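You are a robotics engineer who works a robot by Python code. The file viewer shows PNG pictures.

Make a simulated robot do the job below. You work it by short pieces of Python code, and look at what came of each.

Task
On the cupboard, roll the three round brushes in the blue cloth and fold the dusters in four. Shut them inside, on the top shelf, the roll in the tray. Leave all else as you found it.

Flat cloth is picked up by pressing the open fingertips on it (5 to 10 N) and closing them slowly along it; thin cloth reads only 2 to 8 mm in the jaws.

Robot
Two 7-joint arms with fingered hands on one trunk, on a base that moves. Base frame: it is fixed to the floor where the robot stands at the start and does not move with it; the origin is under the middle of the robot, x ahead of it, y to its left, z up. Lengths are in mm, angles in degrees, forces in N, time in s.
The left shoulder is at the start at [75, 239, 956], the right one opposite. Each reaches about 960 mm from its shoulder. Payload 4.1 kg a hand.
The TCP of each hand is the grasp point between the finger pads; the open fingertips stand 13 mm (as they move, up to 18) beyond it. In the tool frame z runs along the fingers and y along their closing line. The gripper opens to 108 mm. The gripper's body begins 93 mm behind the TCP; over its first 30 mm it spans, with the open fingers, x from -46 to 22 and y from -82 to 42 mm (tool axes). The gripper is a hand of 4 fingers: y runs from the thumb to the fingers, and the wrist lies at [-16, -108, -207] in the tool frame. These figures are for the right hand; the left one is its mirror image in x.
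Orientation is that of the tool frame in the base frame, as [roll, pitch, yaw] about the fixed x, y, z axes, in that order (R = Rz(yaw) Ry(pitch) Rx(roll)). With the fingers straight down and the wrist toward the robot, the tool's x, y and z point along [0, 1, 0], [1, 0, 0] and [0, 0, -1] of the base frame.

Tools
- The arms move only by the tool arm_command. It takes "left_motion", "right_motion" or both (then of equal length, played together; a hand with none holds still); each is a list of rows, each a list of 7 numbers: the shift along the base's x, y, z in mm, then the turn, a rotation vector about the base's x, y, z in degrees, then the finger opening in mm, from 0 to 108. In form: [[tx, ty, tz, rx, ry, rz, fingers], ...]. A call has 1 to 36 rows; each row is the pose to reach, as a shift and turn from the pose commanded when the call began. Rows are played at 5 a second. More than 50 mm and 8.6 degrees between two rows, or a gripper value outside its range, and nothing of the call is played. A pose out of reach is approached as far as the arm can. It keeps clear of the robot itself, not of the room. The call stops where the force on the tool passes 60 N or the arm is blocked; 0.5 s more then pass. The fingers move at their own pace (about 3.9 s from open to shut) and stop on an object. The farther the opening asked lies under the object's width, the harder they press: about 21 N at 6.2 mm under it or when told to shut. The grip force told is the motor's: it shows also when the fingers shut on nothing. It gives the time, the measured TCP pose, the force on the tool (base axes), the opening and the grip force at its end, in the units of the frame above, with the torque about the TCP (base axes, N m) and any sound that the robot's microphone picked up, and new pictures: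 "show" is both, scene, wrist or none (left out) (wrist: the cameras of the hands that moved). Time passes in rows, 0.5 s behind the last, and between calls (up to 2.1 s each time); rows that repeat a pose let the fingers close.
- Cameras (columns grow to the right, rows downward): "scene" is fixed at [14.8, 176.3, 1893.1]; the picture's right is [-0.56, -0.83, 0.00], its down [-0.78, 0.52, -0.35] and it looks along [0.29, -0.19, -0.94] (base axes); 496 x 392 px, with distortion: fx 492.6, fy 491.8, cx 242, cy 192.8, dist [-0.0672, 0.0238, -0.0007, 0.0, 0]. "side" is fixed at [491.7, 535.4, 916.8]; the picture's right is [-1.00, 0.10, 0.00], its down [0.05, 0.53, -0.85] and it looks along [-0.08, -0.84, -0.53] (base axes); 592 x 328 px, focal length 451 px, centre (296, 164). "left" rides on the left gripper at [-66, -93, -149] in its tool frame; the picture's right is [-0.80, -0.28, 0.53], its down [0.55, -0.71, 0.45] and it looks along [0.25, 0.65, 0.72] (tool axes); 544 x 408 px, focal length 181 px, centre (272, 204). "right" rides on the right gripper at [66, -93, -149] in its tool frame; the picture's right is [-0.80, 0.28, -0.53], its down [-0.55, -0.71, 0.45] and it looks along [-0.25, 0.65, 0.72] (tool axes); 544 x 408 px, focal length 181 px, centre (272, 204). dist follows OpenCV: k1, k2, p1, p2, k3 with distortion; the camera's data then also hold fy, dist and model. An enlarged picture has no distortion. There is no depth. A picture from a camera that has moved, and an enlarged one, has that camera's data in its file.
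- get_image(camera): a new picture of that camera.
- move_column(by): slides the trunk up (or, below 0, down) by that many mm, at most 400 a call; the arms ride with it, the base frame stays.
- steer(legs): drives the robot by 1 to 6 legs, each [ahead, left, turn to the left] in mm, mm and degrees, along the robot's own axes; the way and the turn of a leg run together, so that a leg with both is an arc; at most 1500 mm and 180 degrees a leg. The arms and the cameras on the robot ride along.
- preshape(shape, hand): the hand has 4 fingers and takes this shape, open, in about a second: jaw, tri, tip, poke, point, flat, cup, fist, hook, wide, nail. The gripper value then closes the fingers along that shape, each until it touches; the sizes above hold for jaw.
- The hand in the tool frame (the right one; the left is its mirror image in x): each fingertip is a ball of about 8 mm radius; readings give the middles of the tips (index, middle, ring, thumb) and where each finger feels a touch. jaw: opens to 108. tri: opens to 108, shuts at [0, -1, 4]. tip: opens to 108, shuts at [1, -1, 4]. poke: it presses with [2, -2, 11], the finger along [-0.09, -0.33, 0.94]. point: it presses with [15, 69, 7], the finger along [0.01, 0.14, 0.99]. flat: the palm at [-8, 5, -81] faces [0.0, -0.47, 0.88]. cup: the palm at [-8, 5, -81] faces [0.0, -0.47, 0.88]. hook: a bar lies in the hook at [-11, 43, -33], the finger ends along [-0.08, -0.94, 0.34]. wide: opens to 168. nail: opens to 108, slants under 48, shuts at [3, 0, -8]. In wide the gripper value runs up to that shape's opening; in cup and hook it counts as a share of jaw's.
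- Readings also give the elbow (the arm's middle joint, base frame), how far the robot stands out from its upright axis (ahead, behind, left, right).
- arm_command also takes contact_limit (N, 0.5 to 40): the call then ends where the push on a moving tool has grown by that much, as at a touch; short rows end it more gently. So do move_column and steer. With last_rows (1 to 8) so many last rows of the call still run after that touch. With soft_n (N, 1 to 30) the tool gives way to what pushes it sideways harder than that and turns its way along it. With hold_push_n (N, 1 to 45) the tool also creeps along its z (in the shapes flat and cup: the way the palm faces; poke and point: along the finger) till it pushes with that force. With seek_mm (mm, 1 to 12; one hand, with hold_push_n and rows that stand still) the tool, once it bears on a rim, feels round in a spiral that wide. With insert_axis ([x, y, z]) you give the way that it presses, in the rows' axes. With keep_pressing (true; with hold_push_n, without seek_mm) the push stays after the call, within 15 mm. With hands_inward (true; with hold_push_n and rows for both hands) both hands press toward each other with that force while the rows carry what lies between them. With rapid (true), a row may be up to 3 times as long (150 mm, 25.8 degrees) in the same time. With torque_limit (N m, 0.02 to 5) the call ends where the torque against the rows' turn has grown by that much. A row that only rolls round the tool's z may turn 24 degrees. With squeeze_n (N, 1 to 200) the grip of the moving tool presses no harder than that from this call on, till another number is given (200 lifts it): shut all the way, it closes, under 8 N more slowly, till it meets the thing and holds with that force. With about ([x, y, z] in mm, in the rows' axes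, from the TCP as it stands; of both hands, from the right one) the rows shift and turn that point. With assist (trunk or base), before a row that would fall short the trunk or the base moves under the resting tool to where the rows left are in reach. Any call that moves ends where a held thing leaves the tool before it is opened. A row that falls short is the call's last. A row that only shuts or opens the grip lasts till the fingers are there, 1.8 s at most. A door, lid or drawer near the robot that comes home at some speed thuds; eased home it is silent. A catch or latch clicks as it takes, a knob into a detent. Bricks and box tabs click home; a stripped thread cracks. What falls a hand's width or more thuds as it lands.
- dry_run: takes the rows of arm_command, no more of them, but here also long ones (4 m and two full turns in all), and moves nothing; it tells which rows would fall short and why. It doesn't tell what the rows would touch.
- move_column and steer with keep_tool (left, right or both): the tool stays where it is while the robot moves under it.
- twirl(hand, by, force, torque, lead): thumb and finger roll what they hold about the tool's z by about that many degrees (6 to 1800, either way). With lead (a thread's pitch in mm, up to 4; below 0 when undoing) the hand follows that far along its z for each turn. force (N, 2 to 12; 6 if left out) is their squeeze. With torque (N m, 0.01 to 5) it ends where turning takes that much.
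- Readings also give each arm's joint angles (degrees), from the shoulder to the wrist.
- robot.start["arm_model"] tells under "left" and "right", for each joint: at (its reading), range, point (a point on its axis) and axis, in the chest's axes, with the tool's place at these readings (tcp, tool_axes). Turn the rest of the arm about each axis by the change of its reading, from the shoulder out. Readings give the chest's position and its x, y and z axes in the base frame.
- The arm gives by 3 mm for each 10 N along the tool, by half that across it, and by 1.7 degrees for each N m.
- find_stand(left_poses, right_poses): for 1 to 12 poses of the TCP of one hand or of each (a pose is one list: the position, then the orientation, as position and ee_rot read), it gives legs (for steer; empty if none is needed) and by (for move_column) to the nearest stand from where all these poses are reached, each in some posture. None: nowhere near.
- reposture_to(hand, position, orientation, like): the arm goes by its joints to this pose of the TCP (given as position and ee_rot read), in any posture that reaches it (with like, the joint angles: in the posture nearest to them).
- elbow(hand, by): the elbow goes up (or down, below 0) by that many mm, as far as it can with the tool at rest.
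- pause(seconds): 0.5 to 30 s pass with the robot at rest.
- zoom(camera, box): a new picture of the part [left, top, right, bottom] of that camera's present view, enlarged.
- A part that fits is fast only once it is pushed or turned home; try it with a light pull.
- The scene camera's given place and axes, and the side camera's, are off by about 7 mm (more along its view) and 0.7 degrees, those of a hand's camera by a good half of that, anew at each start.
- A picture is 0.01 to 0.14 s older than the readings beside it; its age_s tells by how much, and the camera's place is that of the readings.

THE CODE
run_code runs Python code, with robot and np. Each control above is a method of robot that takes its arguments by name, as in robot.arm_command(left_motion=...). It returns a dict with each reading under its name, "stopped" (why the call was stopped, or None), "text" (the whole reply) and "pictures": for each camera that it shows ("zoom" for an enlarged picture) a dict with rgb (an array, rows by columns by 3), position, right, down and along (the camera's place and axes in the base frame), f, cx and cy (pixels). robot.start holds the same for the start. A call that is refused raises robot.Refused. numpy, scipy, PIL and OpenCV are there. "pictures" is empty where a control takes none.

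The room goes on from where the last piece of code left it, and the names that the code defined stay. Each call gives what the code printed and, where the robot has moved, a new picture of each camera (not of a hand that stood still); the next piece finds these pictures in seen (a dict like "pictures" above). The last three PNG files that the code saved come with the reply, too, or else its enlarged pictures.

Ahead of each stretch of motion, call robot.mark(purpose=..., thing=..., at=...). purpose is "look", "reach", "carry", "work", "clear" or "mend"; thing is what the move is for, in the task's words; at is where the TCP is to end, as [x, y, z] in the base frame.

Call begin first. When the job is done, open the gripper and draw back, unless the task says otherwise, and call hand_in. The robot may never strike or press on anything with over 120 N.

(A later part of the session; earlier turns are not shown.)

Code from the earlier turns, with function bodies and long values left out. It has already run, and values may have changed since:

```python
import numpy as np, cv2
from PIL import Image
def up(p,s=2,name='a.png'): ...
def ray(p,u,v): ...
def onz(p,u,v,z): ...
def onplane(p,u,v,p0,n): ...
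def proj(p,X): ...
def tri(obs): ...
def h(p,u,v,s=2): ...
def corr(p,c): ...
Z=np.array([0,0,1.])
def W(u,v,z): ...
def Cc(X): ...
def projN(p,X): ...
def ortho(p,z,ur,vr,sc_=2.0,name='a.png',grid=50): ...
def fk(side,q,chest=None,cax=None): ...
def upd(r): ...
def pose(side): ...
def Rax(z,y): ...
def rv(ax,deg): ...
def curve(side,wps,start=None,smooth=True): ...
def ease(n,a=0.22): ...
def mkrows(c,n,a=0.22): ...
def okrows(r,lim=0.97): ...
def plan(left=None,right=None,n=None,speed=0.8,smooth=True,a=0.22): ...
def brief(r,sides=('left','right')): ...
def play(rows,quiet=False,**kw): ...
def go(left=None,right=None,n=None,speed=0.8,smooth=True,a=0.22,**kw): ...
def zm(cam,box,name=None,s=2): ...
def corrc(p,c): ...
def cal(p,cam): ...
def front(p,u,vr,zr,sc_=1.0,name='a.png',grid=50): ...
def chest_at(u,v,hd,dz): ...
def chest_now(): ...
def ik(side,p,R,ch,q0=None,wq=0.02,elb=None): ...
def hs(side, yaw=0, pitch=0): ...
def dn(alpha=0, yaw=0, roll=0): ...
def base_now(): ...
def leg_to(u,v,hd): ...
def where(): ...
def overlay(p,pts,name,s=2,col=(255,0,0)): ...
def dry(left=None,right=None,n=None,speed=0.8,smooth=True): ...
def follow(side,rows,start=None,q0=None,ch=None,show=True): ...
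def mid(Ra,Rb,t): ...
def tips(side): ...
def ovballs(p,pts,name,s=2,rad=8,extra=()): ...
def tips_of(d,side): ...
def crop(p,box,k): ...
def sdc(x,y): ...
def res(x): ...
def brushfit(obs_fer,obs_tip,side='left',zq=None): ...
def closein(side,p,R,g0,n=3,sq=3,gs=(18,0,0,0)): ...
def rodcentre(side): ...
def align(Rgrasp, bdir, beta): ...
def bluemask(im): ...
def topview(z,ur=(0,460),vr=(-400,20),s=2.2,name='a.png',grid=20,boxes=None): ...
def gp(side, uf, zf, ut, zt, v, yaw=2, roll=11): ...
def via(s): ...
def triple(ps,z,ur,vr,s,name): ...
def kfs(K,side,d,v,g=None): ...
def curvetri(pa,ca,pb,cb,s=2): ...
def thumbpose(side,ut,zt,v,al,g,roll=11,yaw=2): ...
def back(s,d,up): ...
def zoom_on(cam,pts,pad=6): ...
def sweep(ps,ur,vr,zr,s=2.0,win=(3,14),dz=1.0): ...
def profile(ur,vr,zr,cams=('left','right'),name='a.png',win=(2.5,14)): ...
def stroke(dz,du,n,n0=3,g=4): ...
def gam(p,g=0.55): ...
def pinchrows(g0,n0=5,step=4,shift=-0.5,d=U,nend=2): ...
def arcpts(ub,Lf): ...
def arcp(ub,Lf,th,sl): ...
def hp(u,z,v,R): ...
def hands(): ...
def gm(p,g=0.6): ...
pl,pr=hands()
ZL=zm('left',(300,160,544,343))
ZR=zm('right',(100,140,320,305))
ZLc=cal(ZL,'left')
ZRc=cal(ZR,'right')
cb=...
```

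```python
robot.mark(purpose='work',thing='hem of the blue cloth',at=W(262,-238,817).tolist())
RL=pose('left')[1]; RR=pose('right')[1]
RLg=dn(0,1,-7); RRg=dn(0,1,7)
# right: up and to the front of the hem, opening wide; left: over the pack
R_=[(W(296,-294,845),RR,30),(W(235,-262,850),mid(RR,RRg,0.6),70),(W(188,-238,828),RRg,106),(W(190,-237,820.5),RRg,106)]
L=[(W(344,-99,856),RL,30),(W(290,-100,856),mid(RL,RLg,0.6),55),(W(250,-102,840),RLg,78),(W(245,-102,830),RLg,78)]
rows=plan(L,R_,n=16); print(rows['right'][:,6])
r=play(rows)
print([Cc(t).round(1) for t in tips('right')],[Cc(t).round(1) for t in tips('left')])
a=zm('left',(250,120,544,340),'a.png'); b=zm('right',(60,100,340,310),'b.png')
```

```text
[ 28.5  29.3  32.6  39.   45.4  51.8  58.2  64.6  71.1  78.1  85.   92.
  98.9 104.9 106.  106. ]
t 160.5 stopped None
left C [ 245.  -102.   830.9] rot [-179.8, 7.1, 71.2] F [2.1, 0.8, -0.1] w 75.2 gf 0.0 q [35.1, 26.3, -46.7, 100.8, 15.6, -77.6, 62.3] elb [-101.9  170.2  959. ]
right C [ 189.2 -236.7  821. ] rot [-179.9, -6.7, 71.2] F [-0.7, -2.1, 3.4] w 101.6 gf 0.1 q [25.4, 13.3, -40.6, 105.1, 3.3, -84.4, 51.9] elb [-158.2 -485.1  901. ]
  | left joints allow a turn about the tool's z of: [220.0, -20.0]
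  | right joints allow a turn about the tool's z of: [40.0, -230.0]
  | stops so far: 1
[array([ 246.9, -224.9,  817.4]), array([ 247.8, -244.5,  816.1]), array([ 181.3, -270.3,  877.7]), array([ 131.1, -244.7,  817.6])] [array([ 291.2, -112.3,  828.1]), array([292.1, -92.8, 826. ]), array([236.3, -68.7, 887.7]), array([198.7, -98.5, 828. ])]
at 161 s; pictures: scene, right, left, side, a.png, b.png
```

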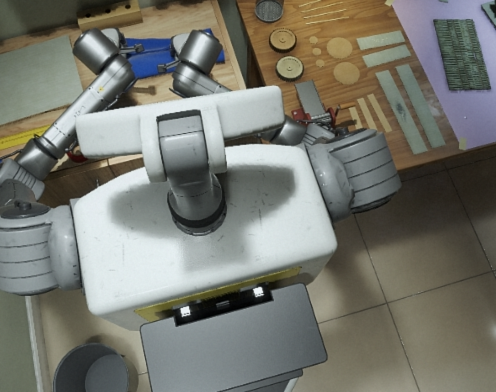

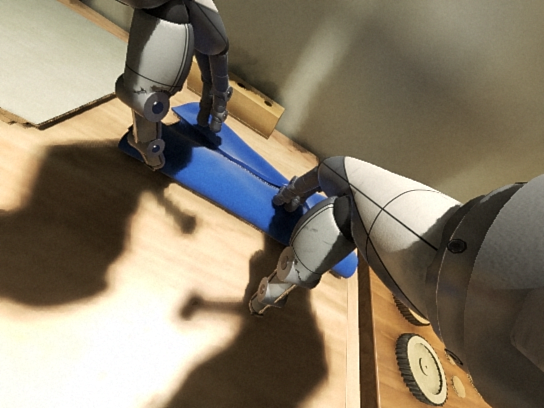

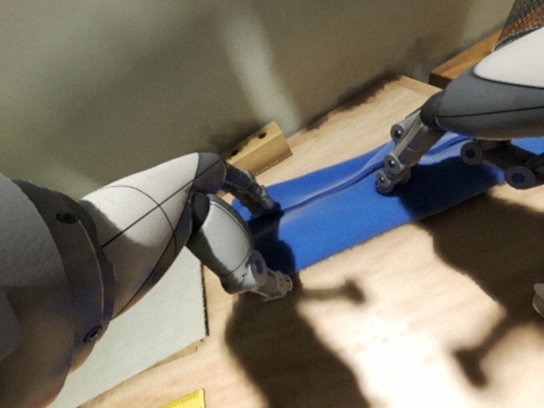

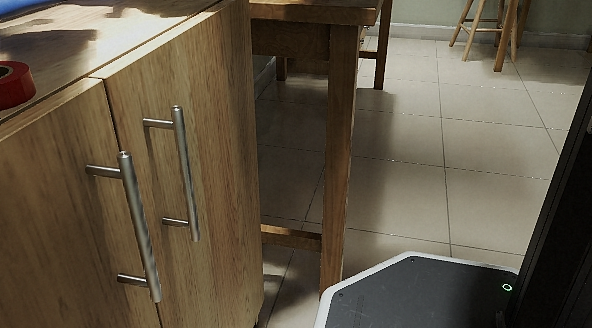

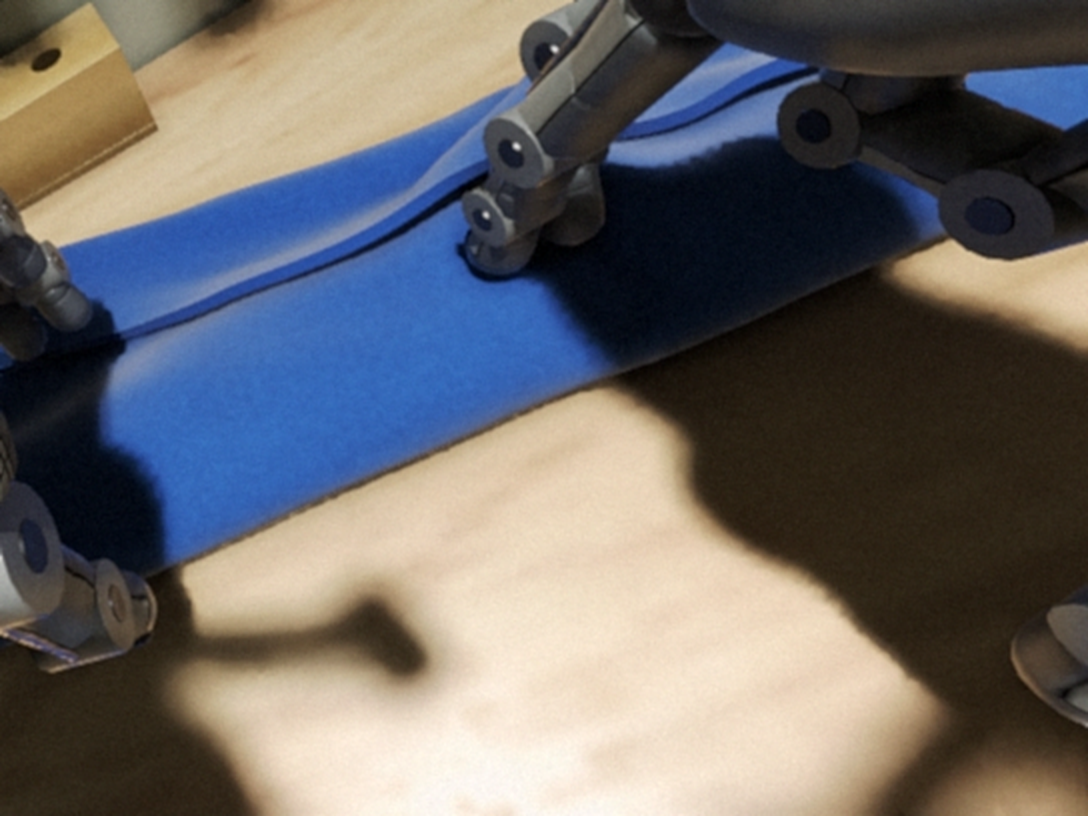

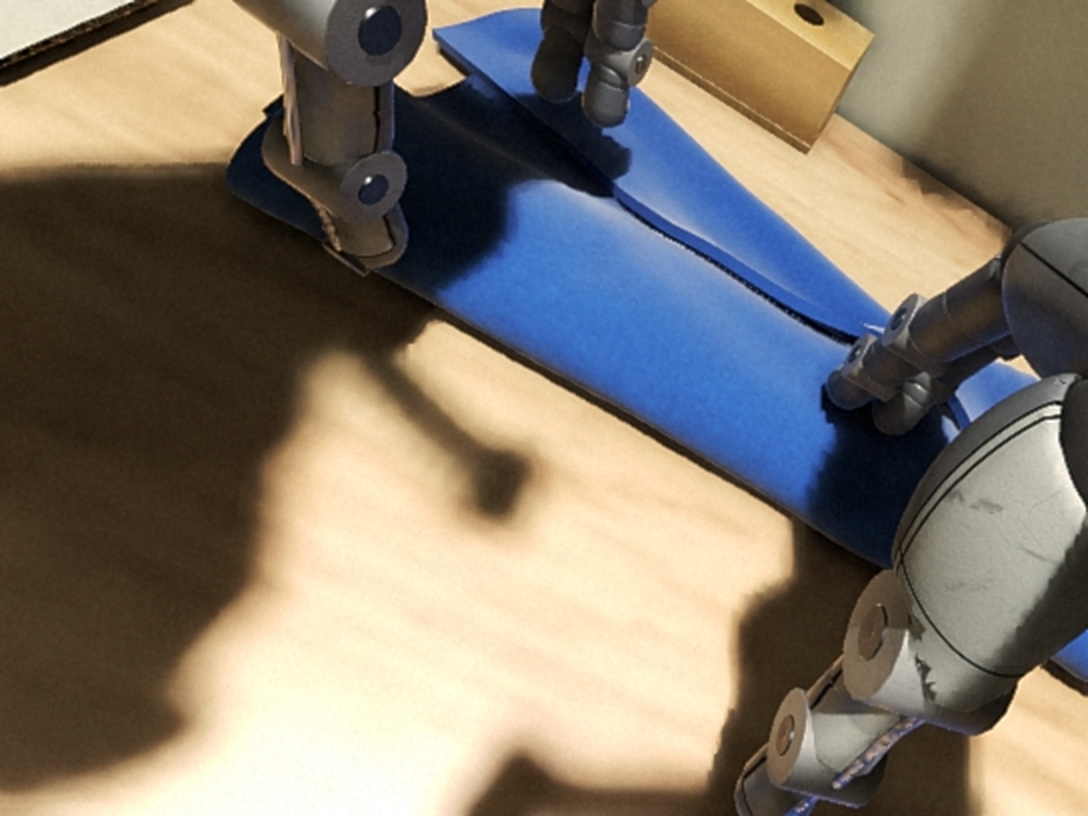

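```python
R_=[(W(203,-237,822),RRg,106),(W(225,-237,819),RRg,106),(W(262,-238,813),RRg,106)]
r=go(None,R_,n=9)
print([Cc(t).round(1) for t in tips('right')])
a=zm('left',(250,120,544,340),'a.png'); b=zm('right',(60,100,340,310),'b.png')
pl,pr=hands()
triple([gm(pl),gm(pr)],797,(170,400),(-400,-10),2.2,'c.png')
```

```text
t 162.9 stopped None
right C [ 263.  -237.6  812.5] rot [-179.9, -7.1, 71.2] F [-0.7, -0.9, 1.9] w 105.3 gf 0.0 q [32.8, 12.0, -37.6, 90.7, 7.8, -76.4, 49.4] elb [-115.  -469.5  926. ]
  | right joints allow a turn about the tool's z of: [20.0, -130.0]
  | stops so far: 1
[array([ 321.5, -226.2,  809.5]), array([ 322.8, -245.2,  807.3]), array([ 255.1, -271.6,  869. ]), array([ 203.8, -246.9,  810.1])]
at 163 s; pictures: scene, right, side, a.png, b.png, c.png
```

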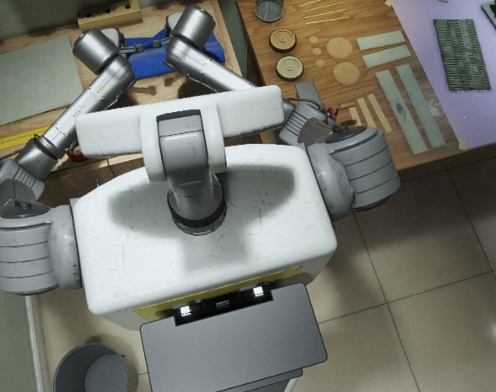

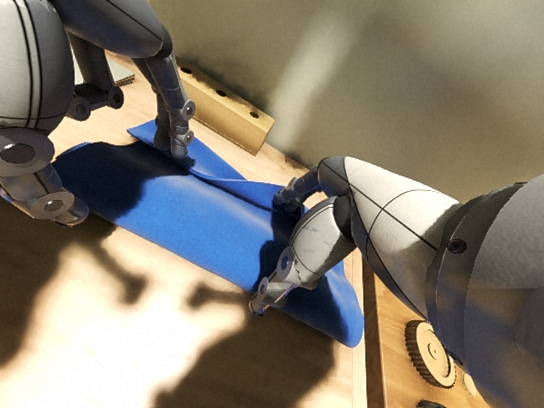

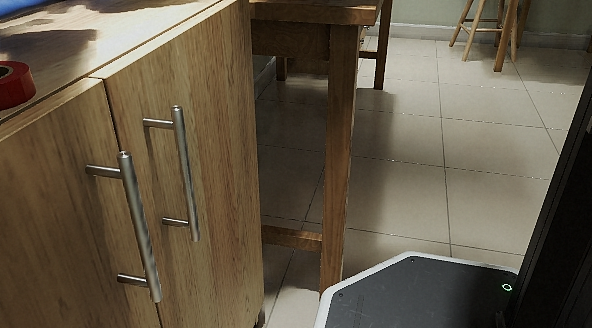

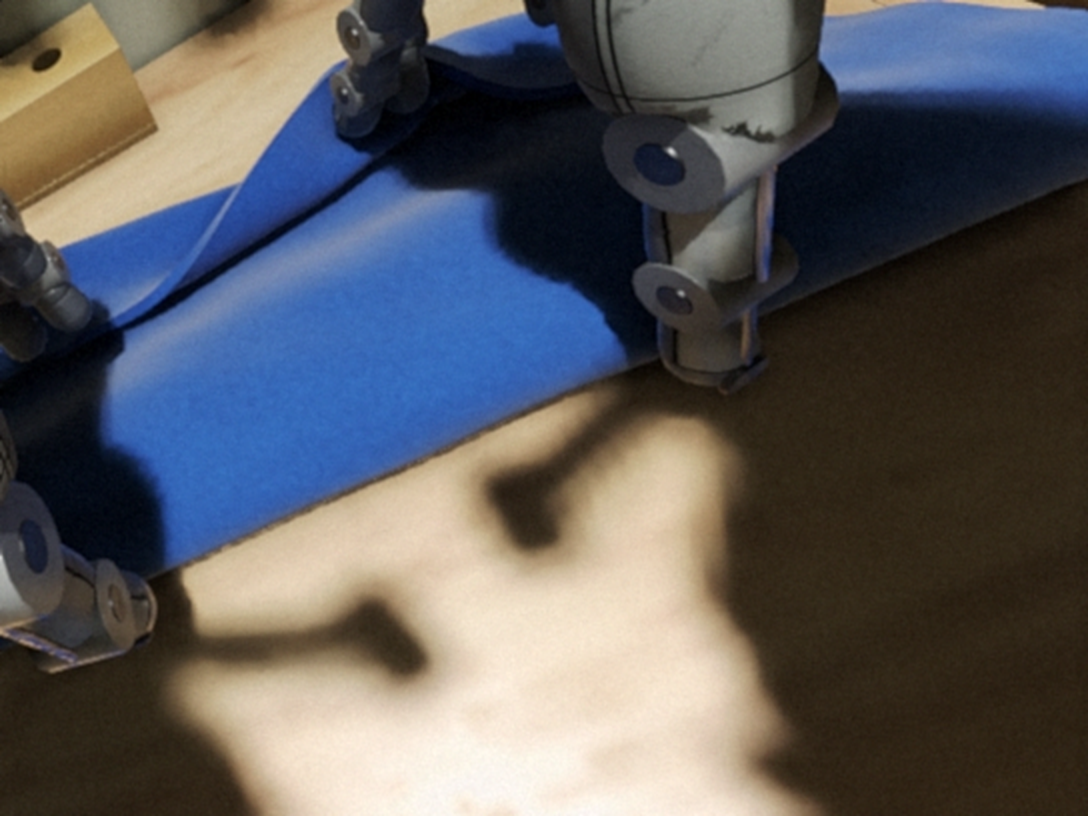

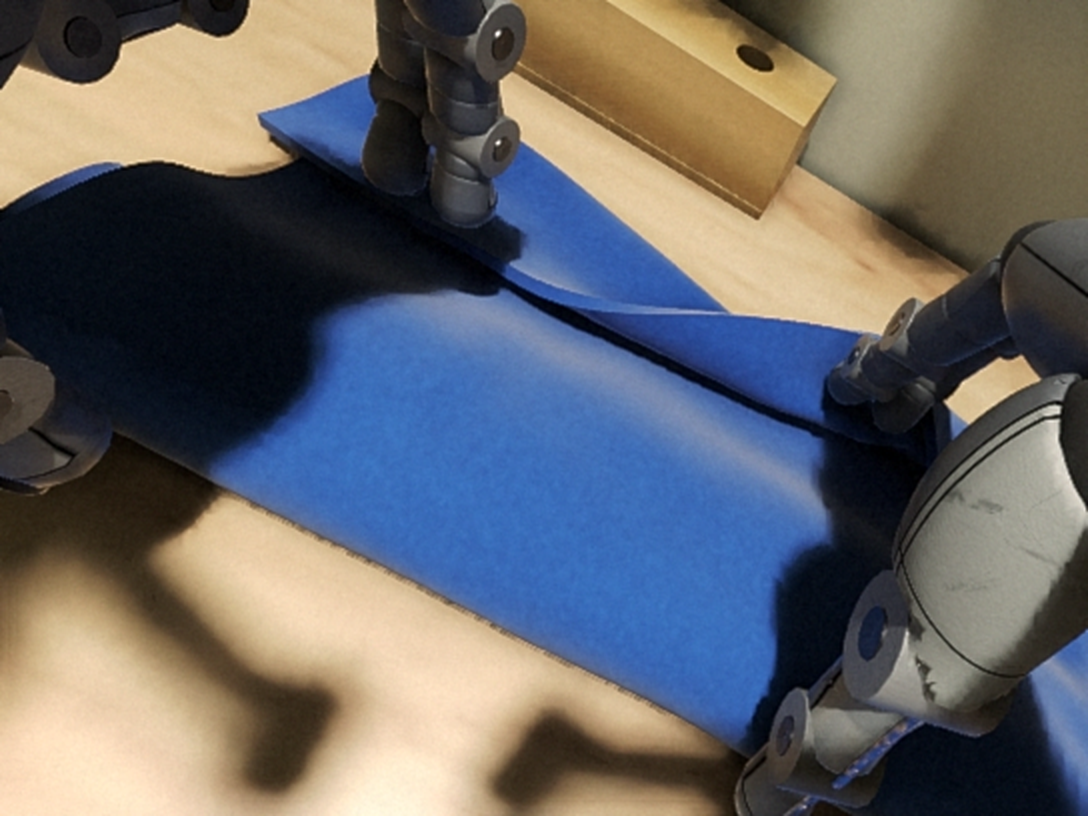

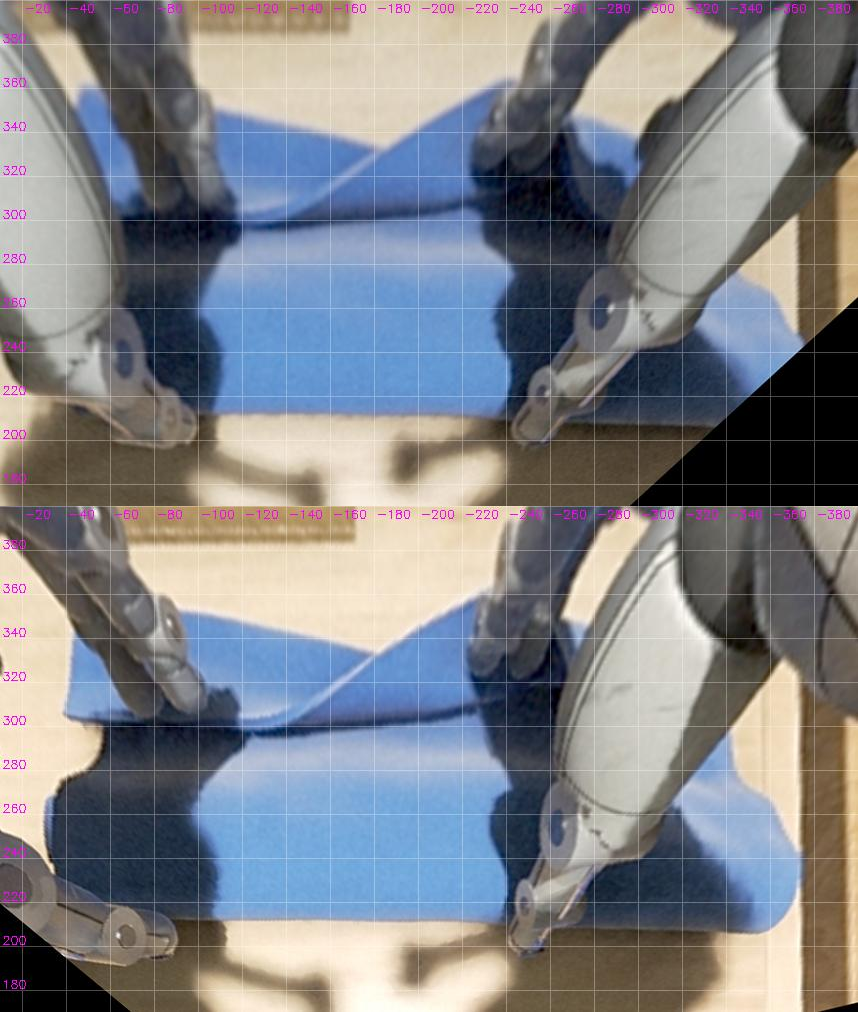

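```python
robot.mark(purpose='reach',thing='roll of brushes',at=W(243,-238,797).tolist())
RLg=dn(2,1,-7); RRg=dn(2,1,7)
R_=[(W(256,-238,822),RRg,92),(W(243,-238,819),RRg,74),(W(242,-238,796.5),RRg,74)]
L=[(W(244,-104,820),RLg,74),(W(243,-104,796.5),RLg,74)]
rows=plan(L,R_,n=11)
rows['right'][:,6]=[102,96,90,85,80,74,74,74,74,74,74]
r=play(rows)
print([Cc(t).round(1) for t in tips('right')],[Cc(t).round(1) for t in tips('left')])
a=zm('left',(200,140,544,380),'a.png'); b=zm('right',(30,100,360,350),'b.png')
```

```text
t 165.5 stopped None
left C [ 242.5 -104.3  796.1] rot [177.8, 7.1, 70.9] F [1.2, 0.2, 1.7] w 73.6 gf 0.0 q [32.0, 25.1, -48.5, 97.7, 10.0, -71.9, 63.3] elb [-119.9  166.9  944. ]
right C [ 241.6 -238.8  797.1] rot [177.9, -7.0, 71.0] F [-0.3, -0.4, 3.2] w 71.9 gf 0.0 q [28.7, 12.6, -39.6, 93.8, 3.4, -74.5, 51.6] elb [-138.8 -477.   911. ]
  | left joints allow a turn about the tool's z of: [220.0, -20.0]
  | right joints allow a turn about the tool's z of: [20.0, -160.0]
  | stops so far: 1
[array([ 286.3, -229. ,  796.2]), array([ 287.1, -246.2,  794.6]), array([ 231.3, -272.7,  853.3]), array([ 197.3, -244.5,  792.6])] [array([ 287.9, -113.8,  795.2]), array([287.5, -95.7, 792.9]), array([231.5, -71. , 852.5]), array([ 197.4, -100.7,  792.3])]
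at 166 s; pictures: scene, right, left, side, a.png, b.png
```

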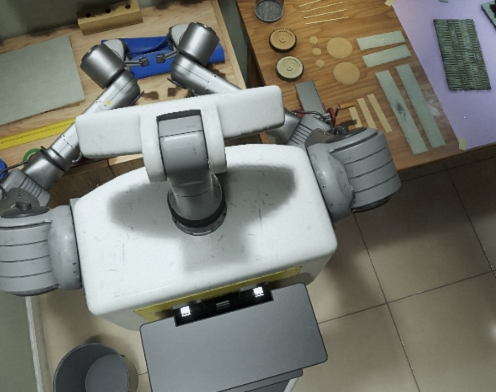

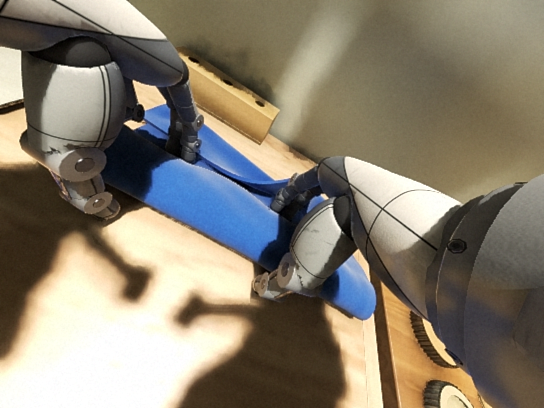

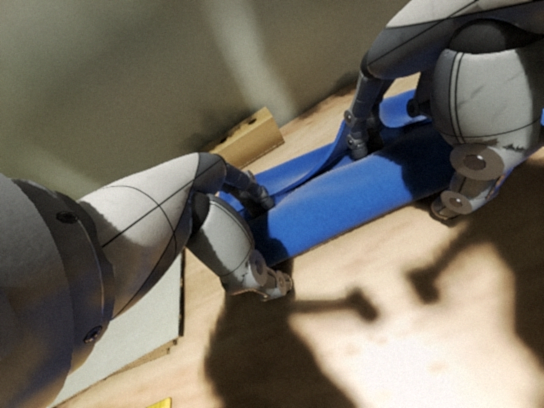

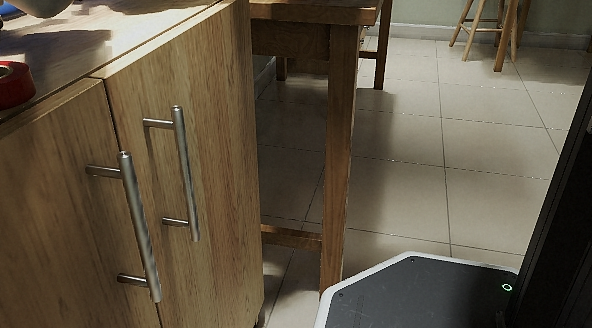

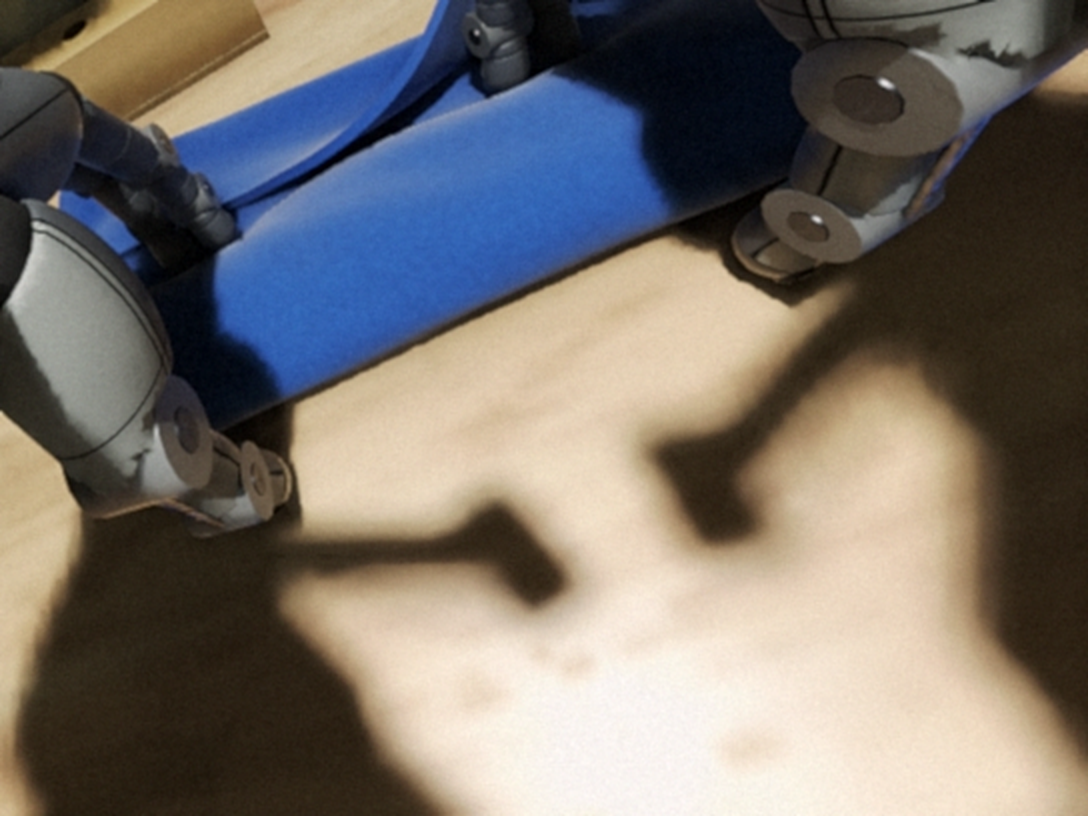

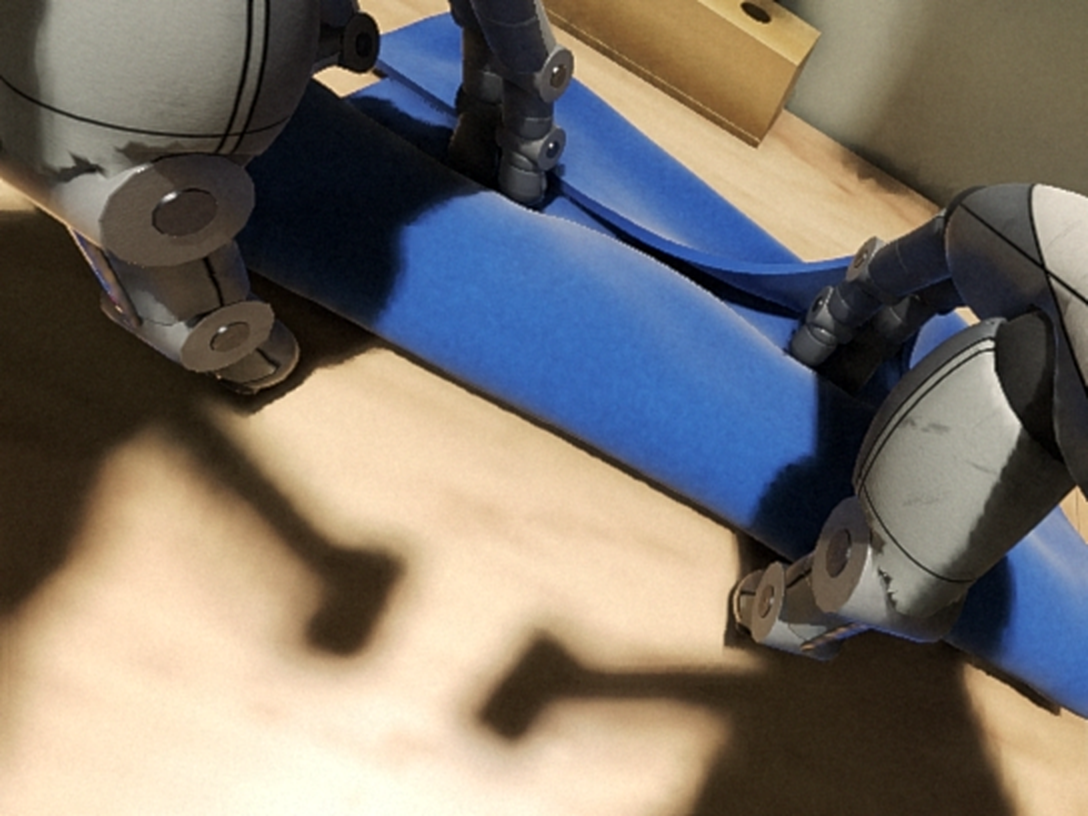

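```python
gs=list(np.arange(69,18,-5))+[15,15]
r=play({'left':np.array([np.r_[0,0,-0.5,0,0,0,g] for g in gs]),'right':np.array([np.r_[0,0,-1.2,0,0,0,g] for g in gs])},squeeze_n=10)
print([Cc(t).round(1) for t in tips('right')],[Cc(t).round(1) for t in tips('left')])
a=zm('left',(200,140,544,380),'a.png'); b=zm('right',(30,100,360,350),'b.png')
ps=profile((200,300),(-215,-130),(775,835),name='c.png')
```

```text
t 169.5 stopped None
left C [ 243.  -104.2  797.1] rot [177.7, 7.0, 70.8] F [2.7, 0.2, 3.6] w 27.1 gf 10.5 q [32.1, 25.1, -48.4, 97.7, 10.0, -71.9, 63.2] elb [-118.6  166.3  944. ]
right C [ 241.7 -238.4  796.9] rot [177.9, -7.1, 71.0] F [0.5, -2.8, 3.2] w 31.4 gf 10.5 q [28.7, 12.6, -39.6, 93.7, 3.4, -74.3, 51.6] elb [-138.8 -477.   911. ]
  | left_mean force: [1.75, 0.17, 3.2]
  | right_mean force: [0.26, -1.61, 2.69]
  | left joints allow a turn about the tool's z of: [220.0, -20.0]
  | right joints allow a turn about the tool's z of: [20.0, -160.0]
  | stops so far: 1
[array([ 265.3, -229.1,  795.6]), array([ 264.6, -248.5,  793.1]), array([ 234.6, -274.5,  863.4]), array([ 225.5, -238.2,  795.3])] [array([ 263.5, -113.5,  795.3]), array([263.7, -96.1, 792.8]), array([234.6, -69.4, 863.7]), array([ 228. , -105. ,  794.7])]
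at 170 s; pictures: scene, right, left, side, a.png, b.png, c.png
```

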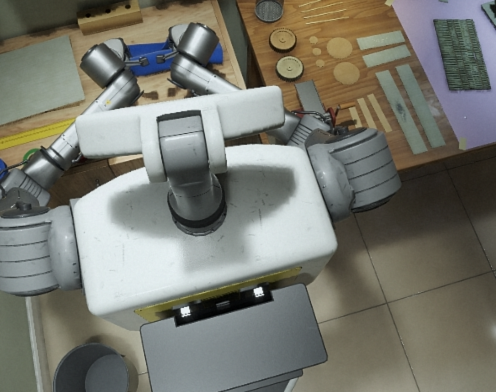

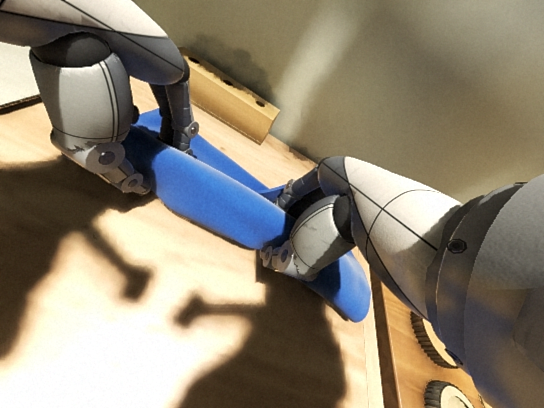

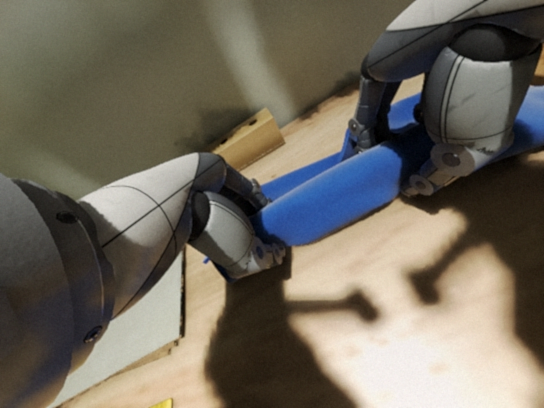

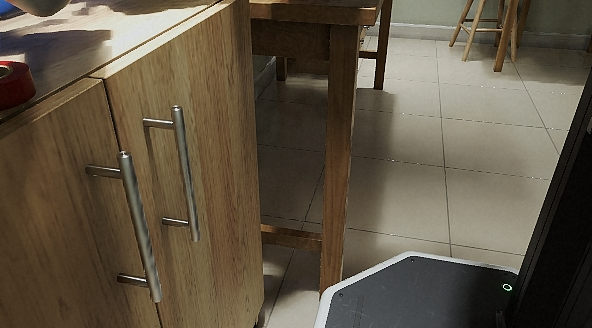

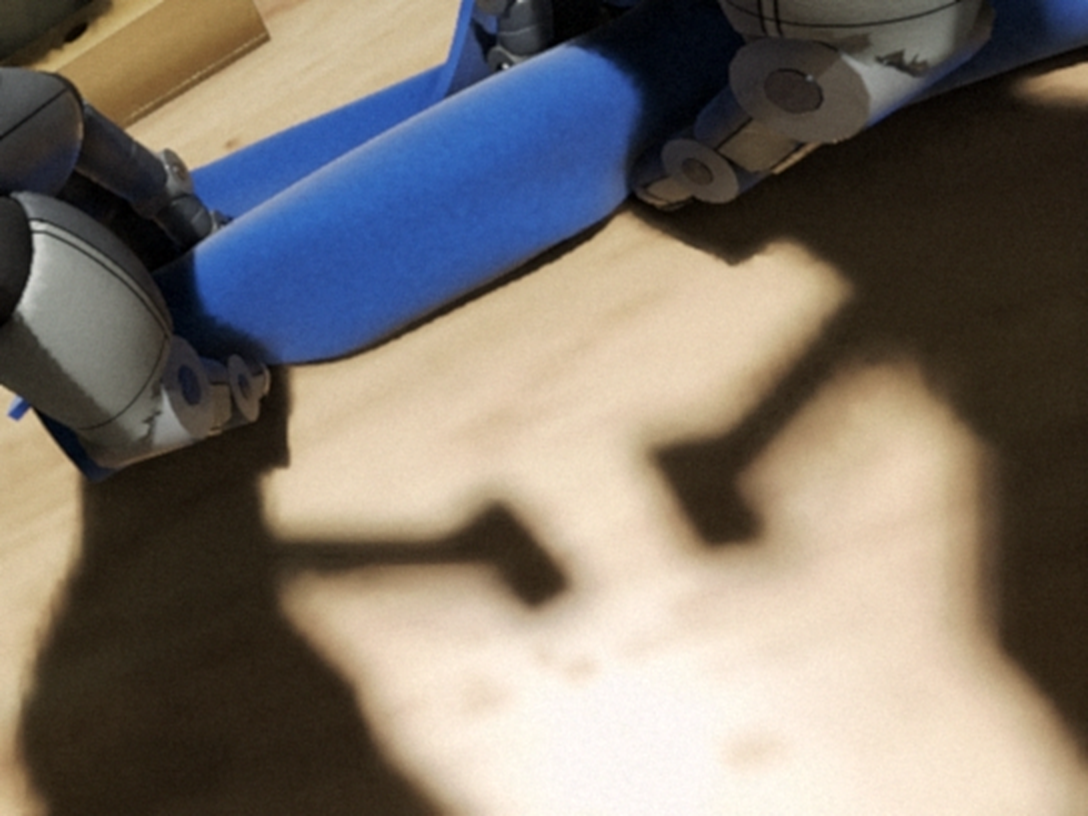

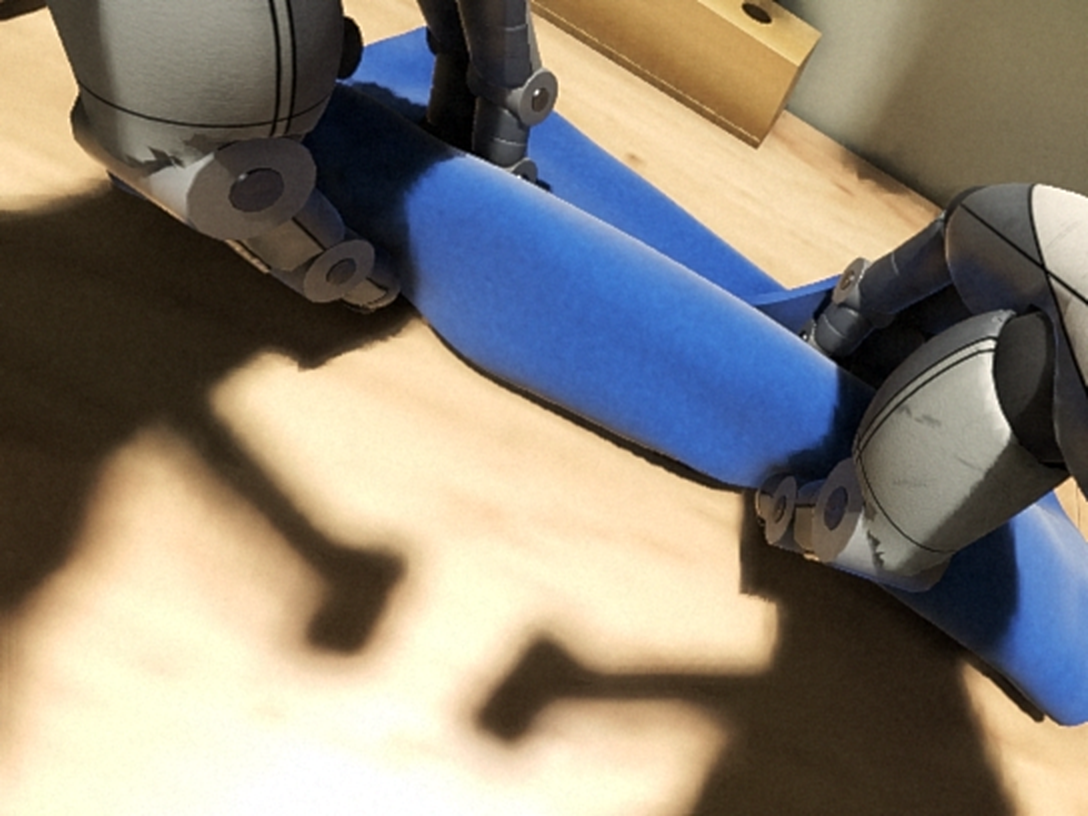

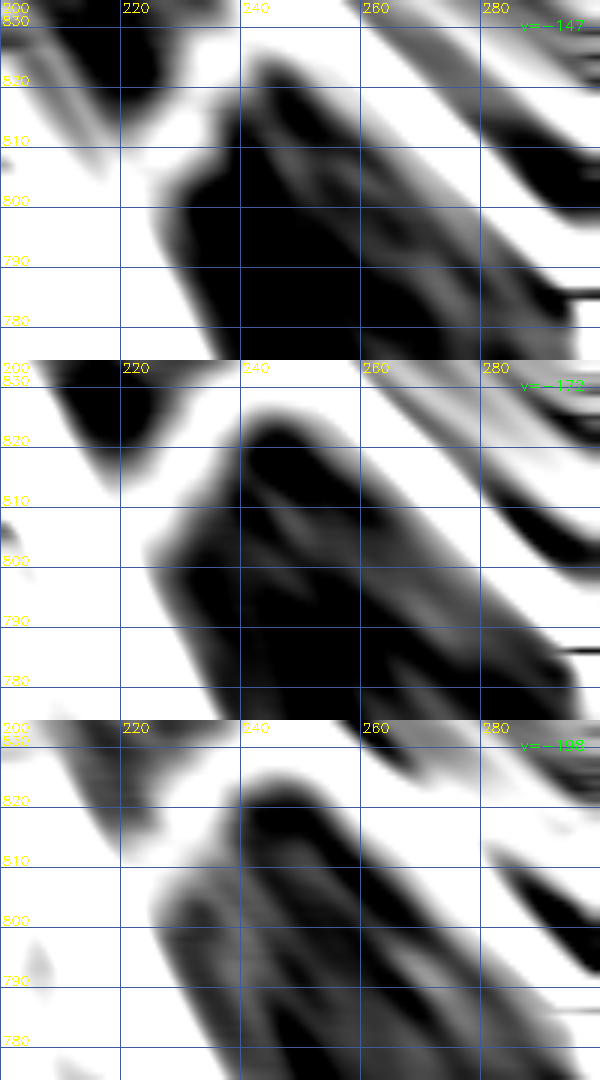

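```python
robot.mark(purpose='work',thing='roll of brushes, next half turn',at=W(243,-238,935).tolist())
pL=pose('left')[0]; pR=pose('right')[0]
r=go([(pL+Z*138,None,15)],[(pR+Z*138,None,15)],n=11)
a=zm('left',(150,100,544,400),'a.png'); b=zm('right',(0,100,394,400),'b.png')
```

```text
t 172.4 stopped None
left C [ 242.7 -104.1  933.7] rot [177.8, 7.1, 70.8] F [1.5, 0.9, -0.5] w 19.5 gf 9.8 q [40.6, 27.8, -42.2, 110.7, 19.8, -89.7, 62.4] elb [-72.3 173.5 989. ]
right C [ 241.2 -238.5  933.8] rot [177.9, -7.1, 71.1] F [0.3, -2.3, -0.8] w 20.8 gf 10.6 q [37.5, 13.2, -34.2, 106.2, 10.2, -93.9, 50.1] elb [ -87.  -473.2  949. ]
  | left joints allow a turn about the tool's z of: [230.0, -20.0]
  | right joints allow a turn about the tool's z of: [20.0, -230.0]
  | stops so far: 1
at 173 s; pictures: scene, right, left, side, a.png, b.png
```

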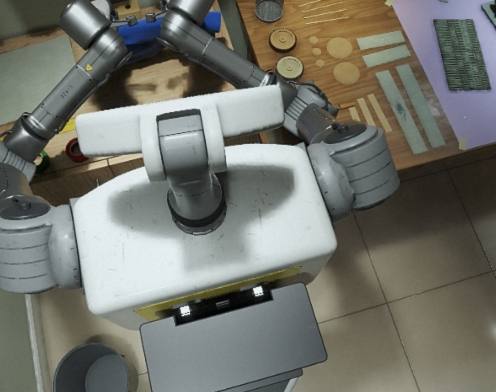

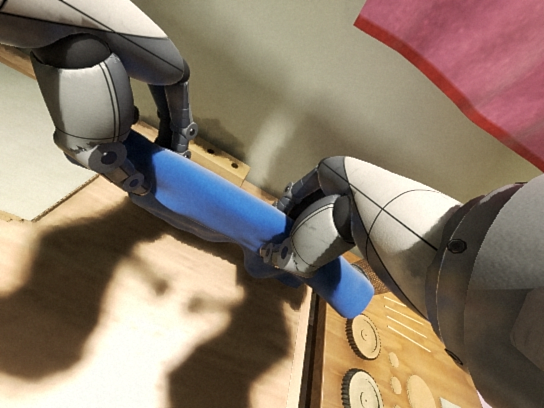

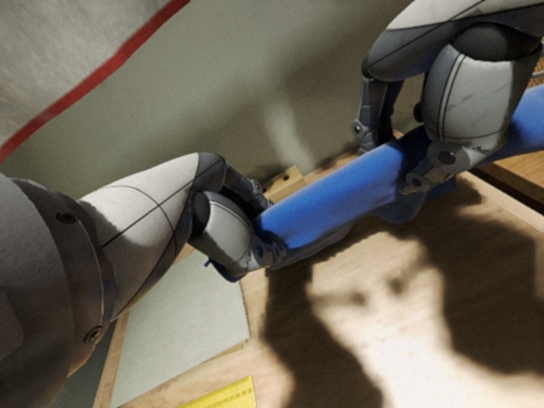

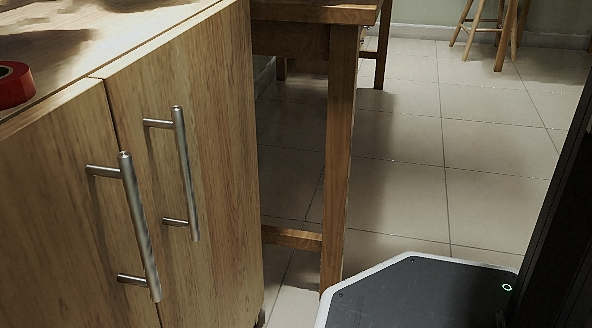

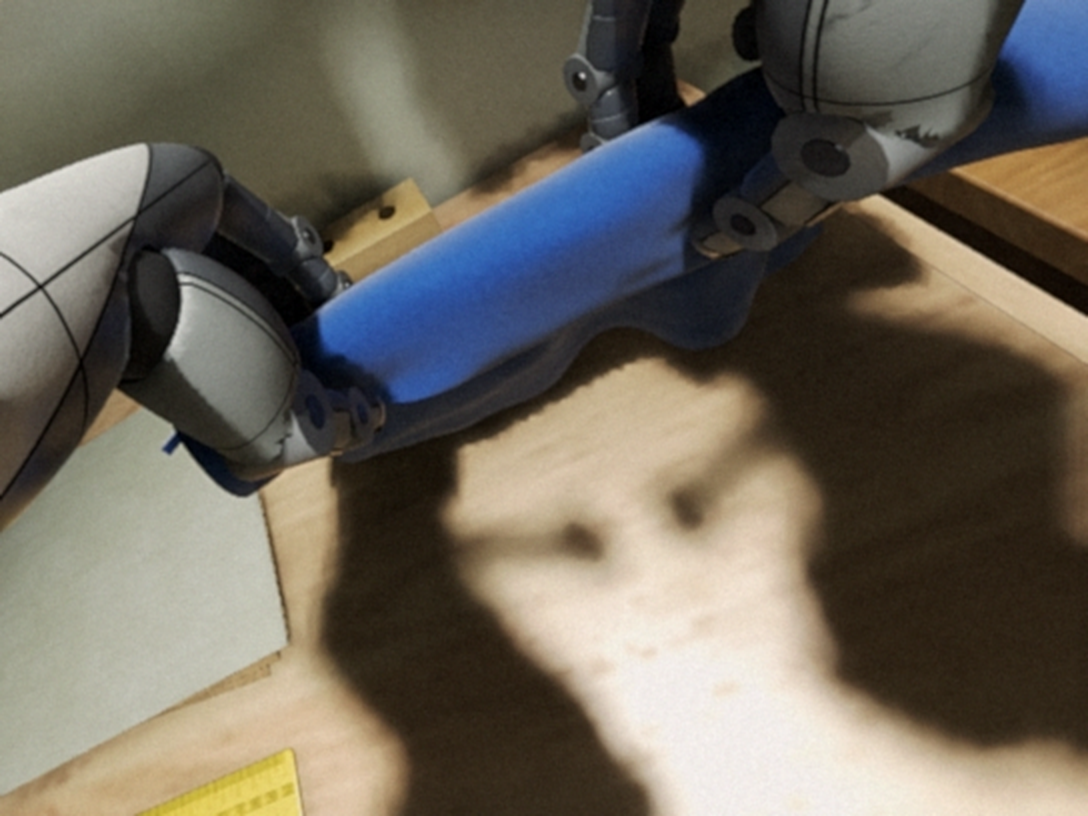

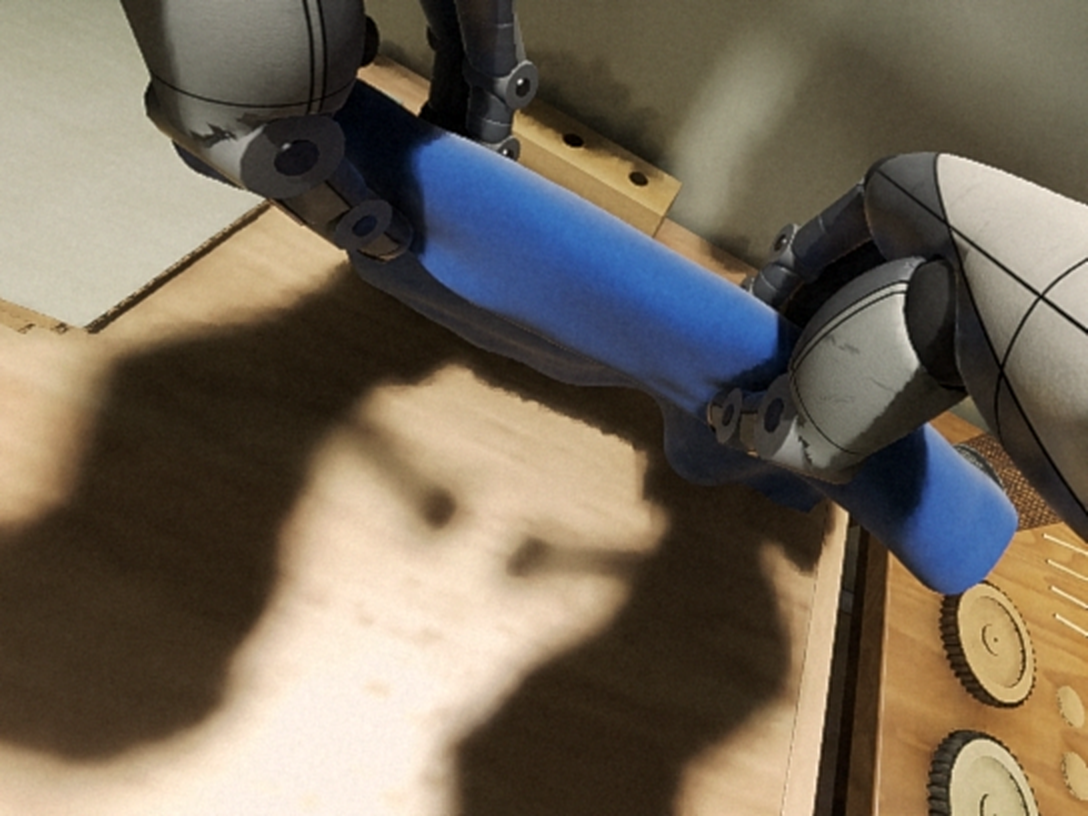

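```python
ZL=zm('left',(260,160,470,318)); ZR=zm('right',(110,170,320,328))
Image.fromarray(cv2.resize(gam(ZL,0.5),None,fx=2,fy=2,interpolation=cv2.INTER_CUBIC)).save('a.png')
Image.fromarray(cv2.resize(gam(ZR,0.5),None,fx=2,fy=2,interpolation=cv2.INTER_CUBIC)).save('b.png')
ZLc=cal(ZL,'left'); ZRc=cal(ZR,'right')
sc=cal(zm('scene',(100,0,240,80),'c.png'),'scene')
```

```text
at 175 s; pictures: a.png, b.png, c.png
```

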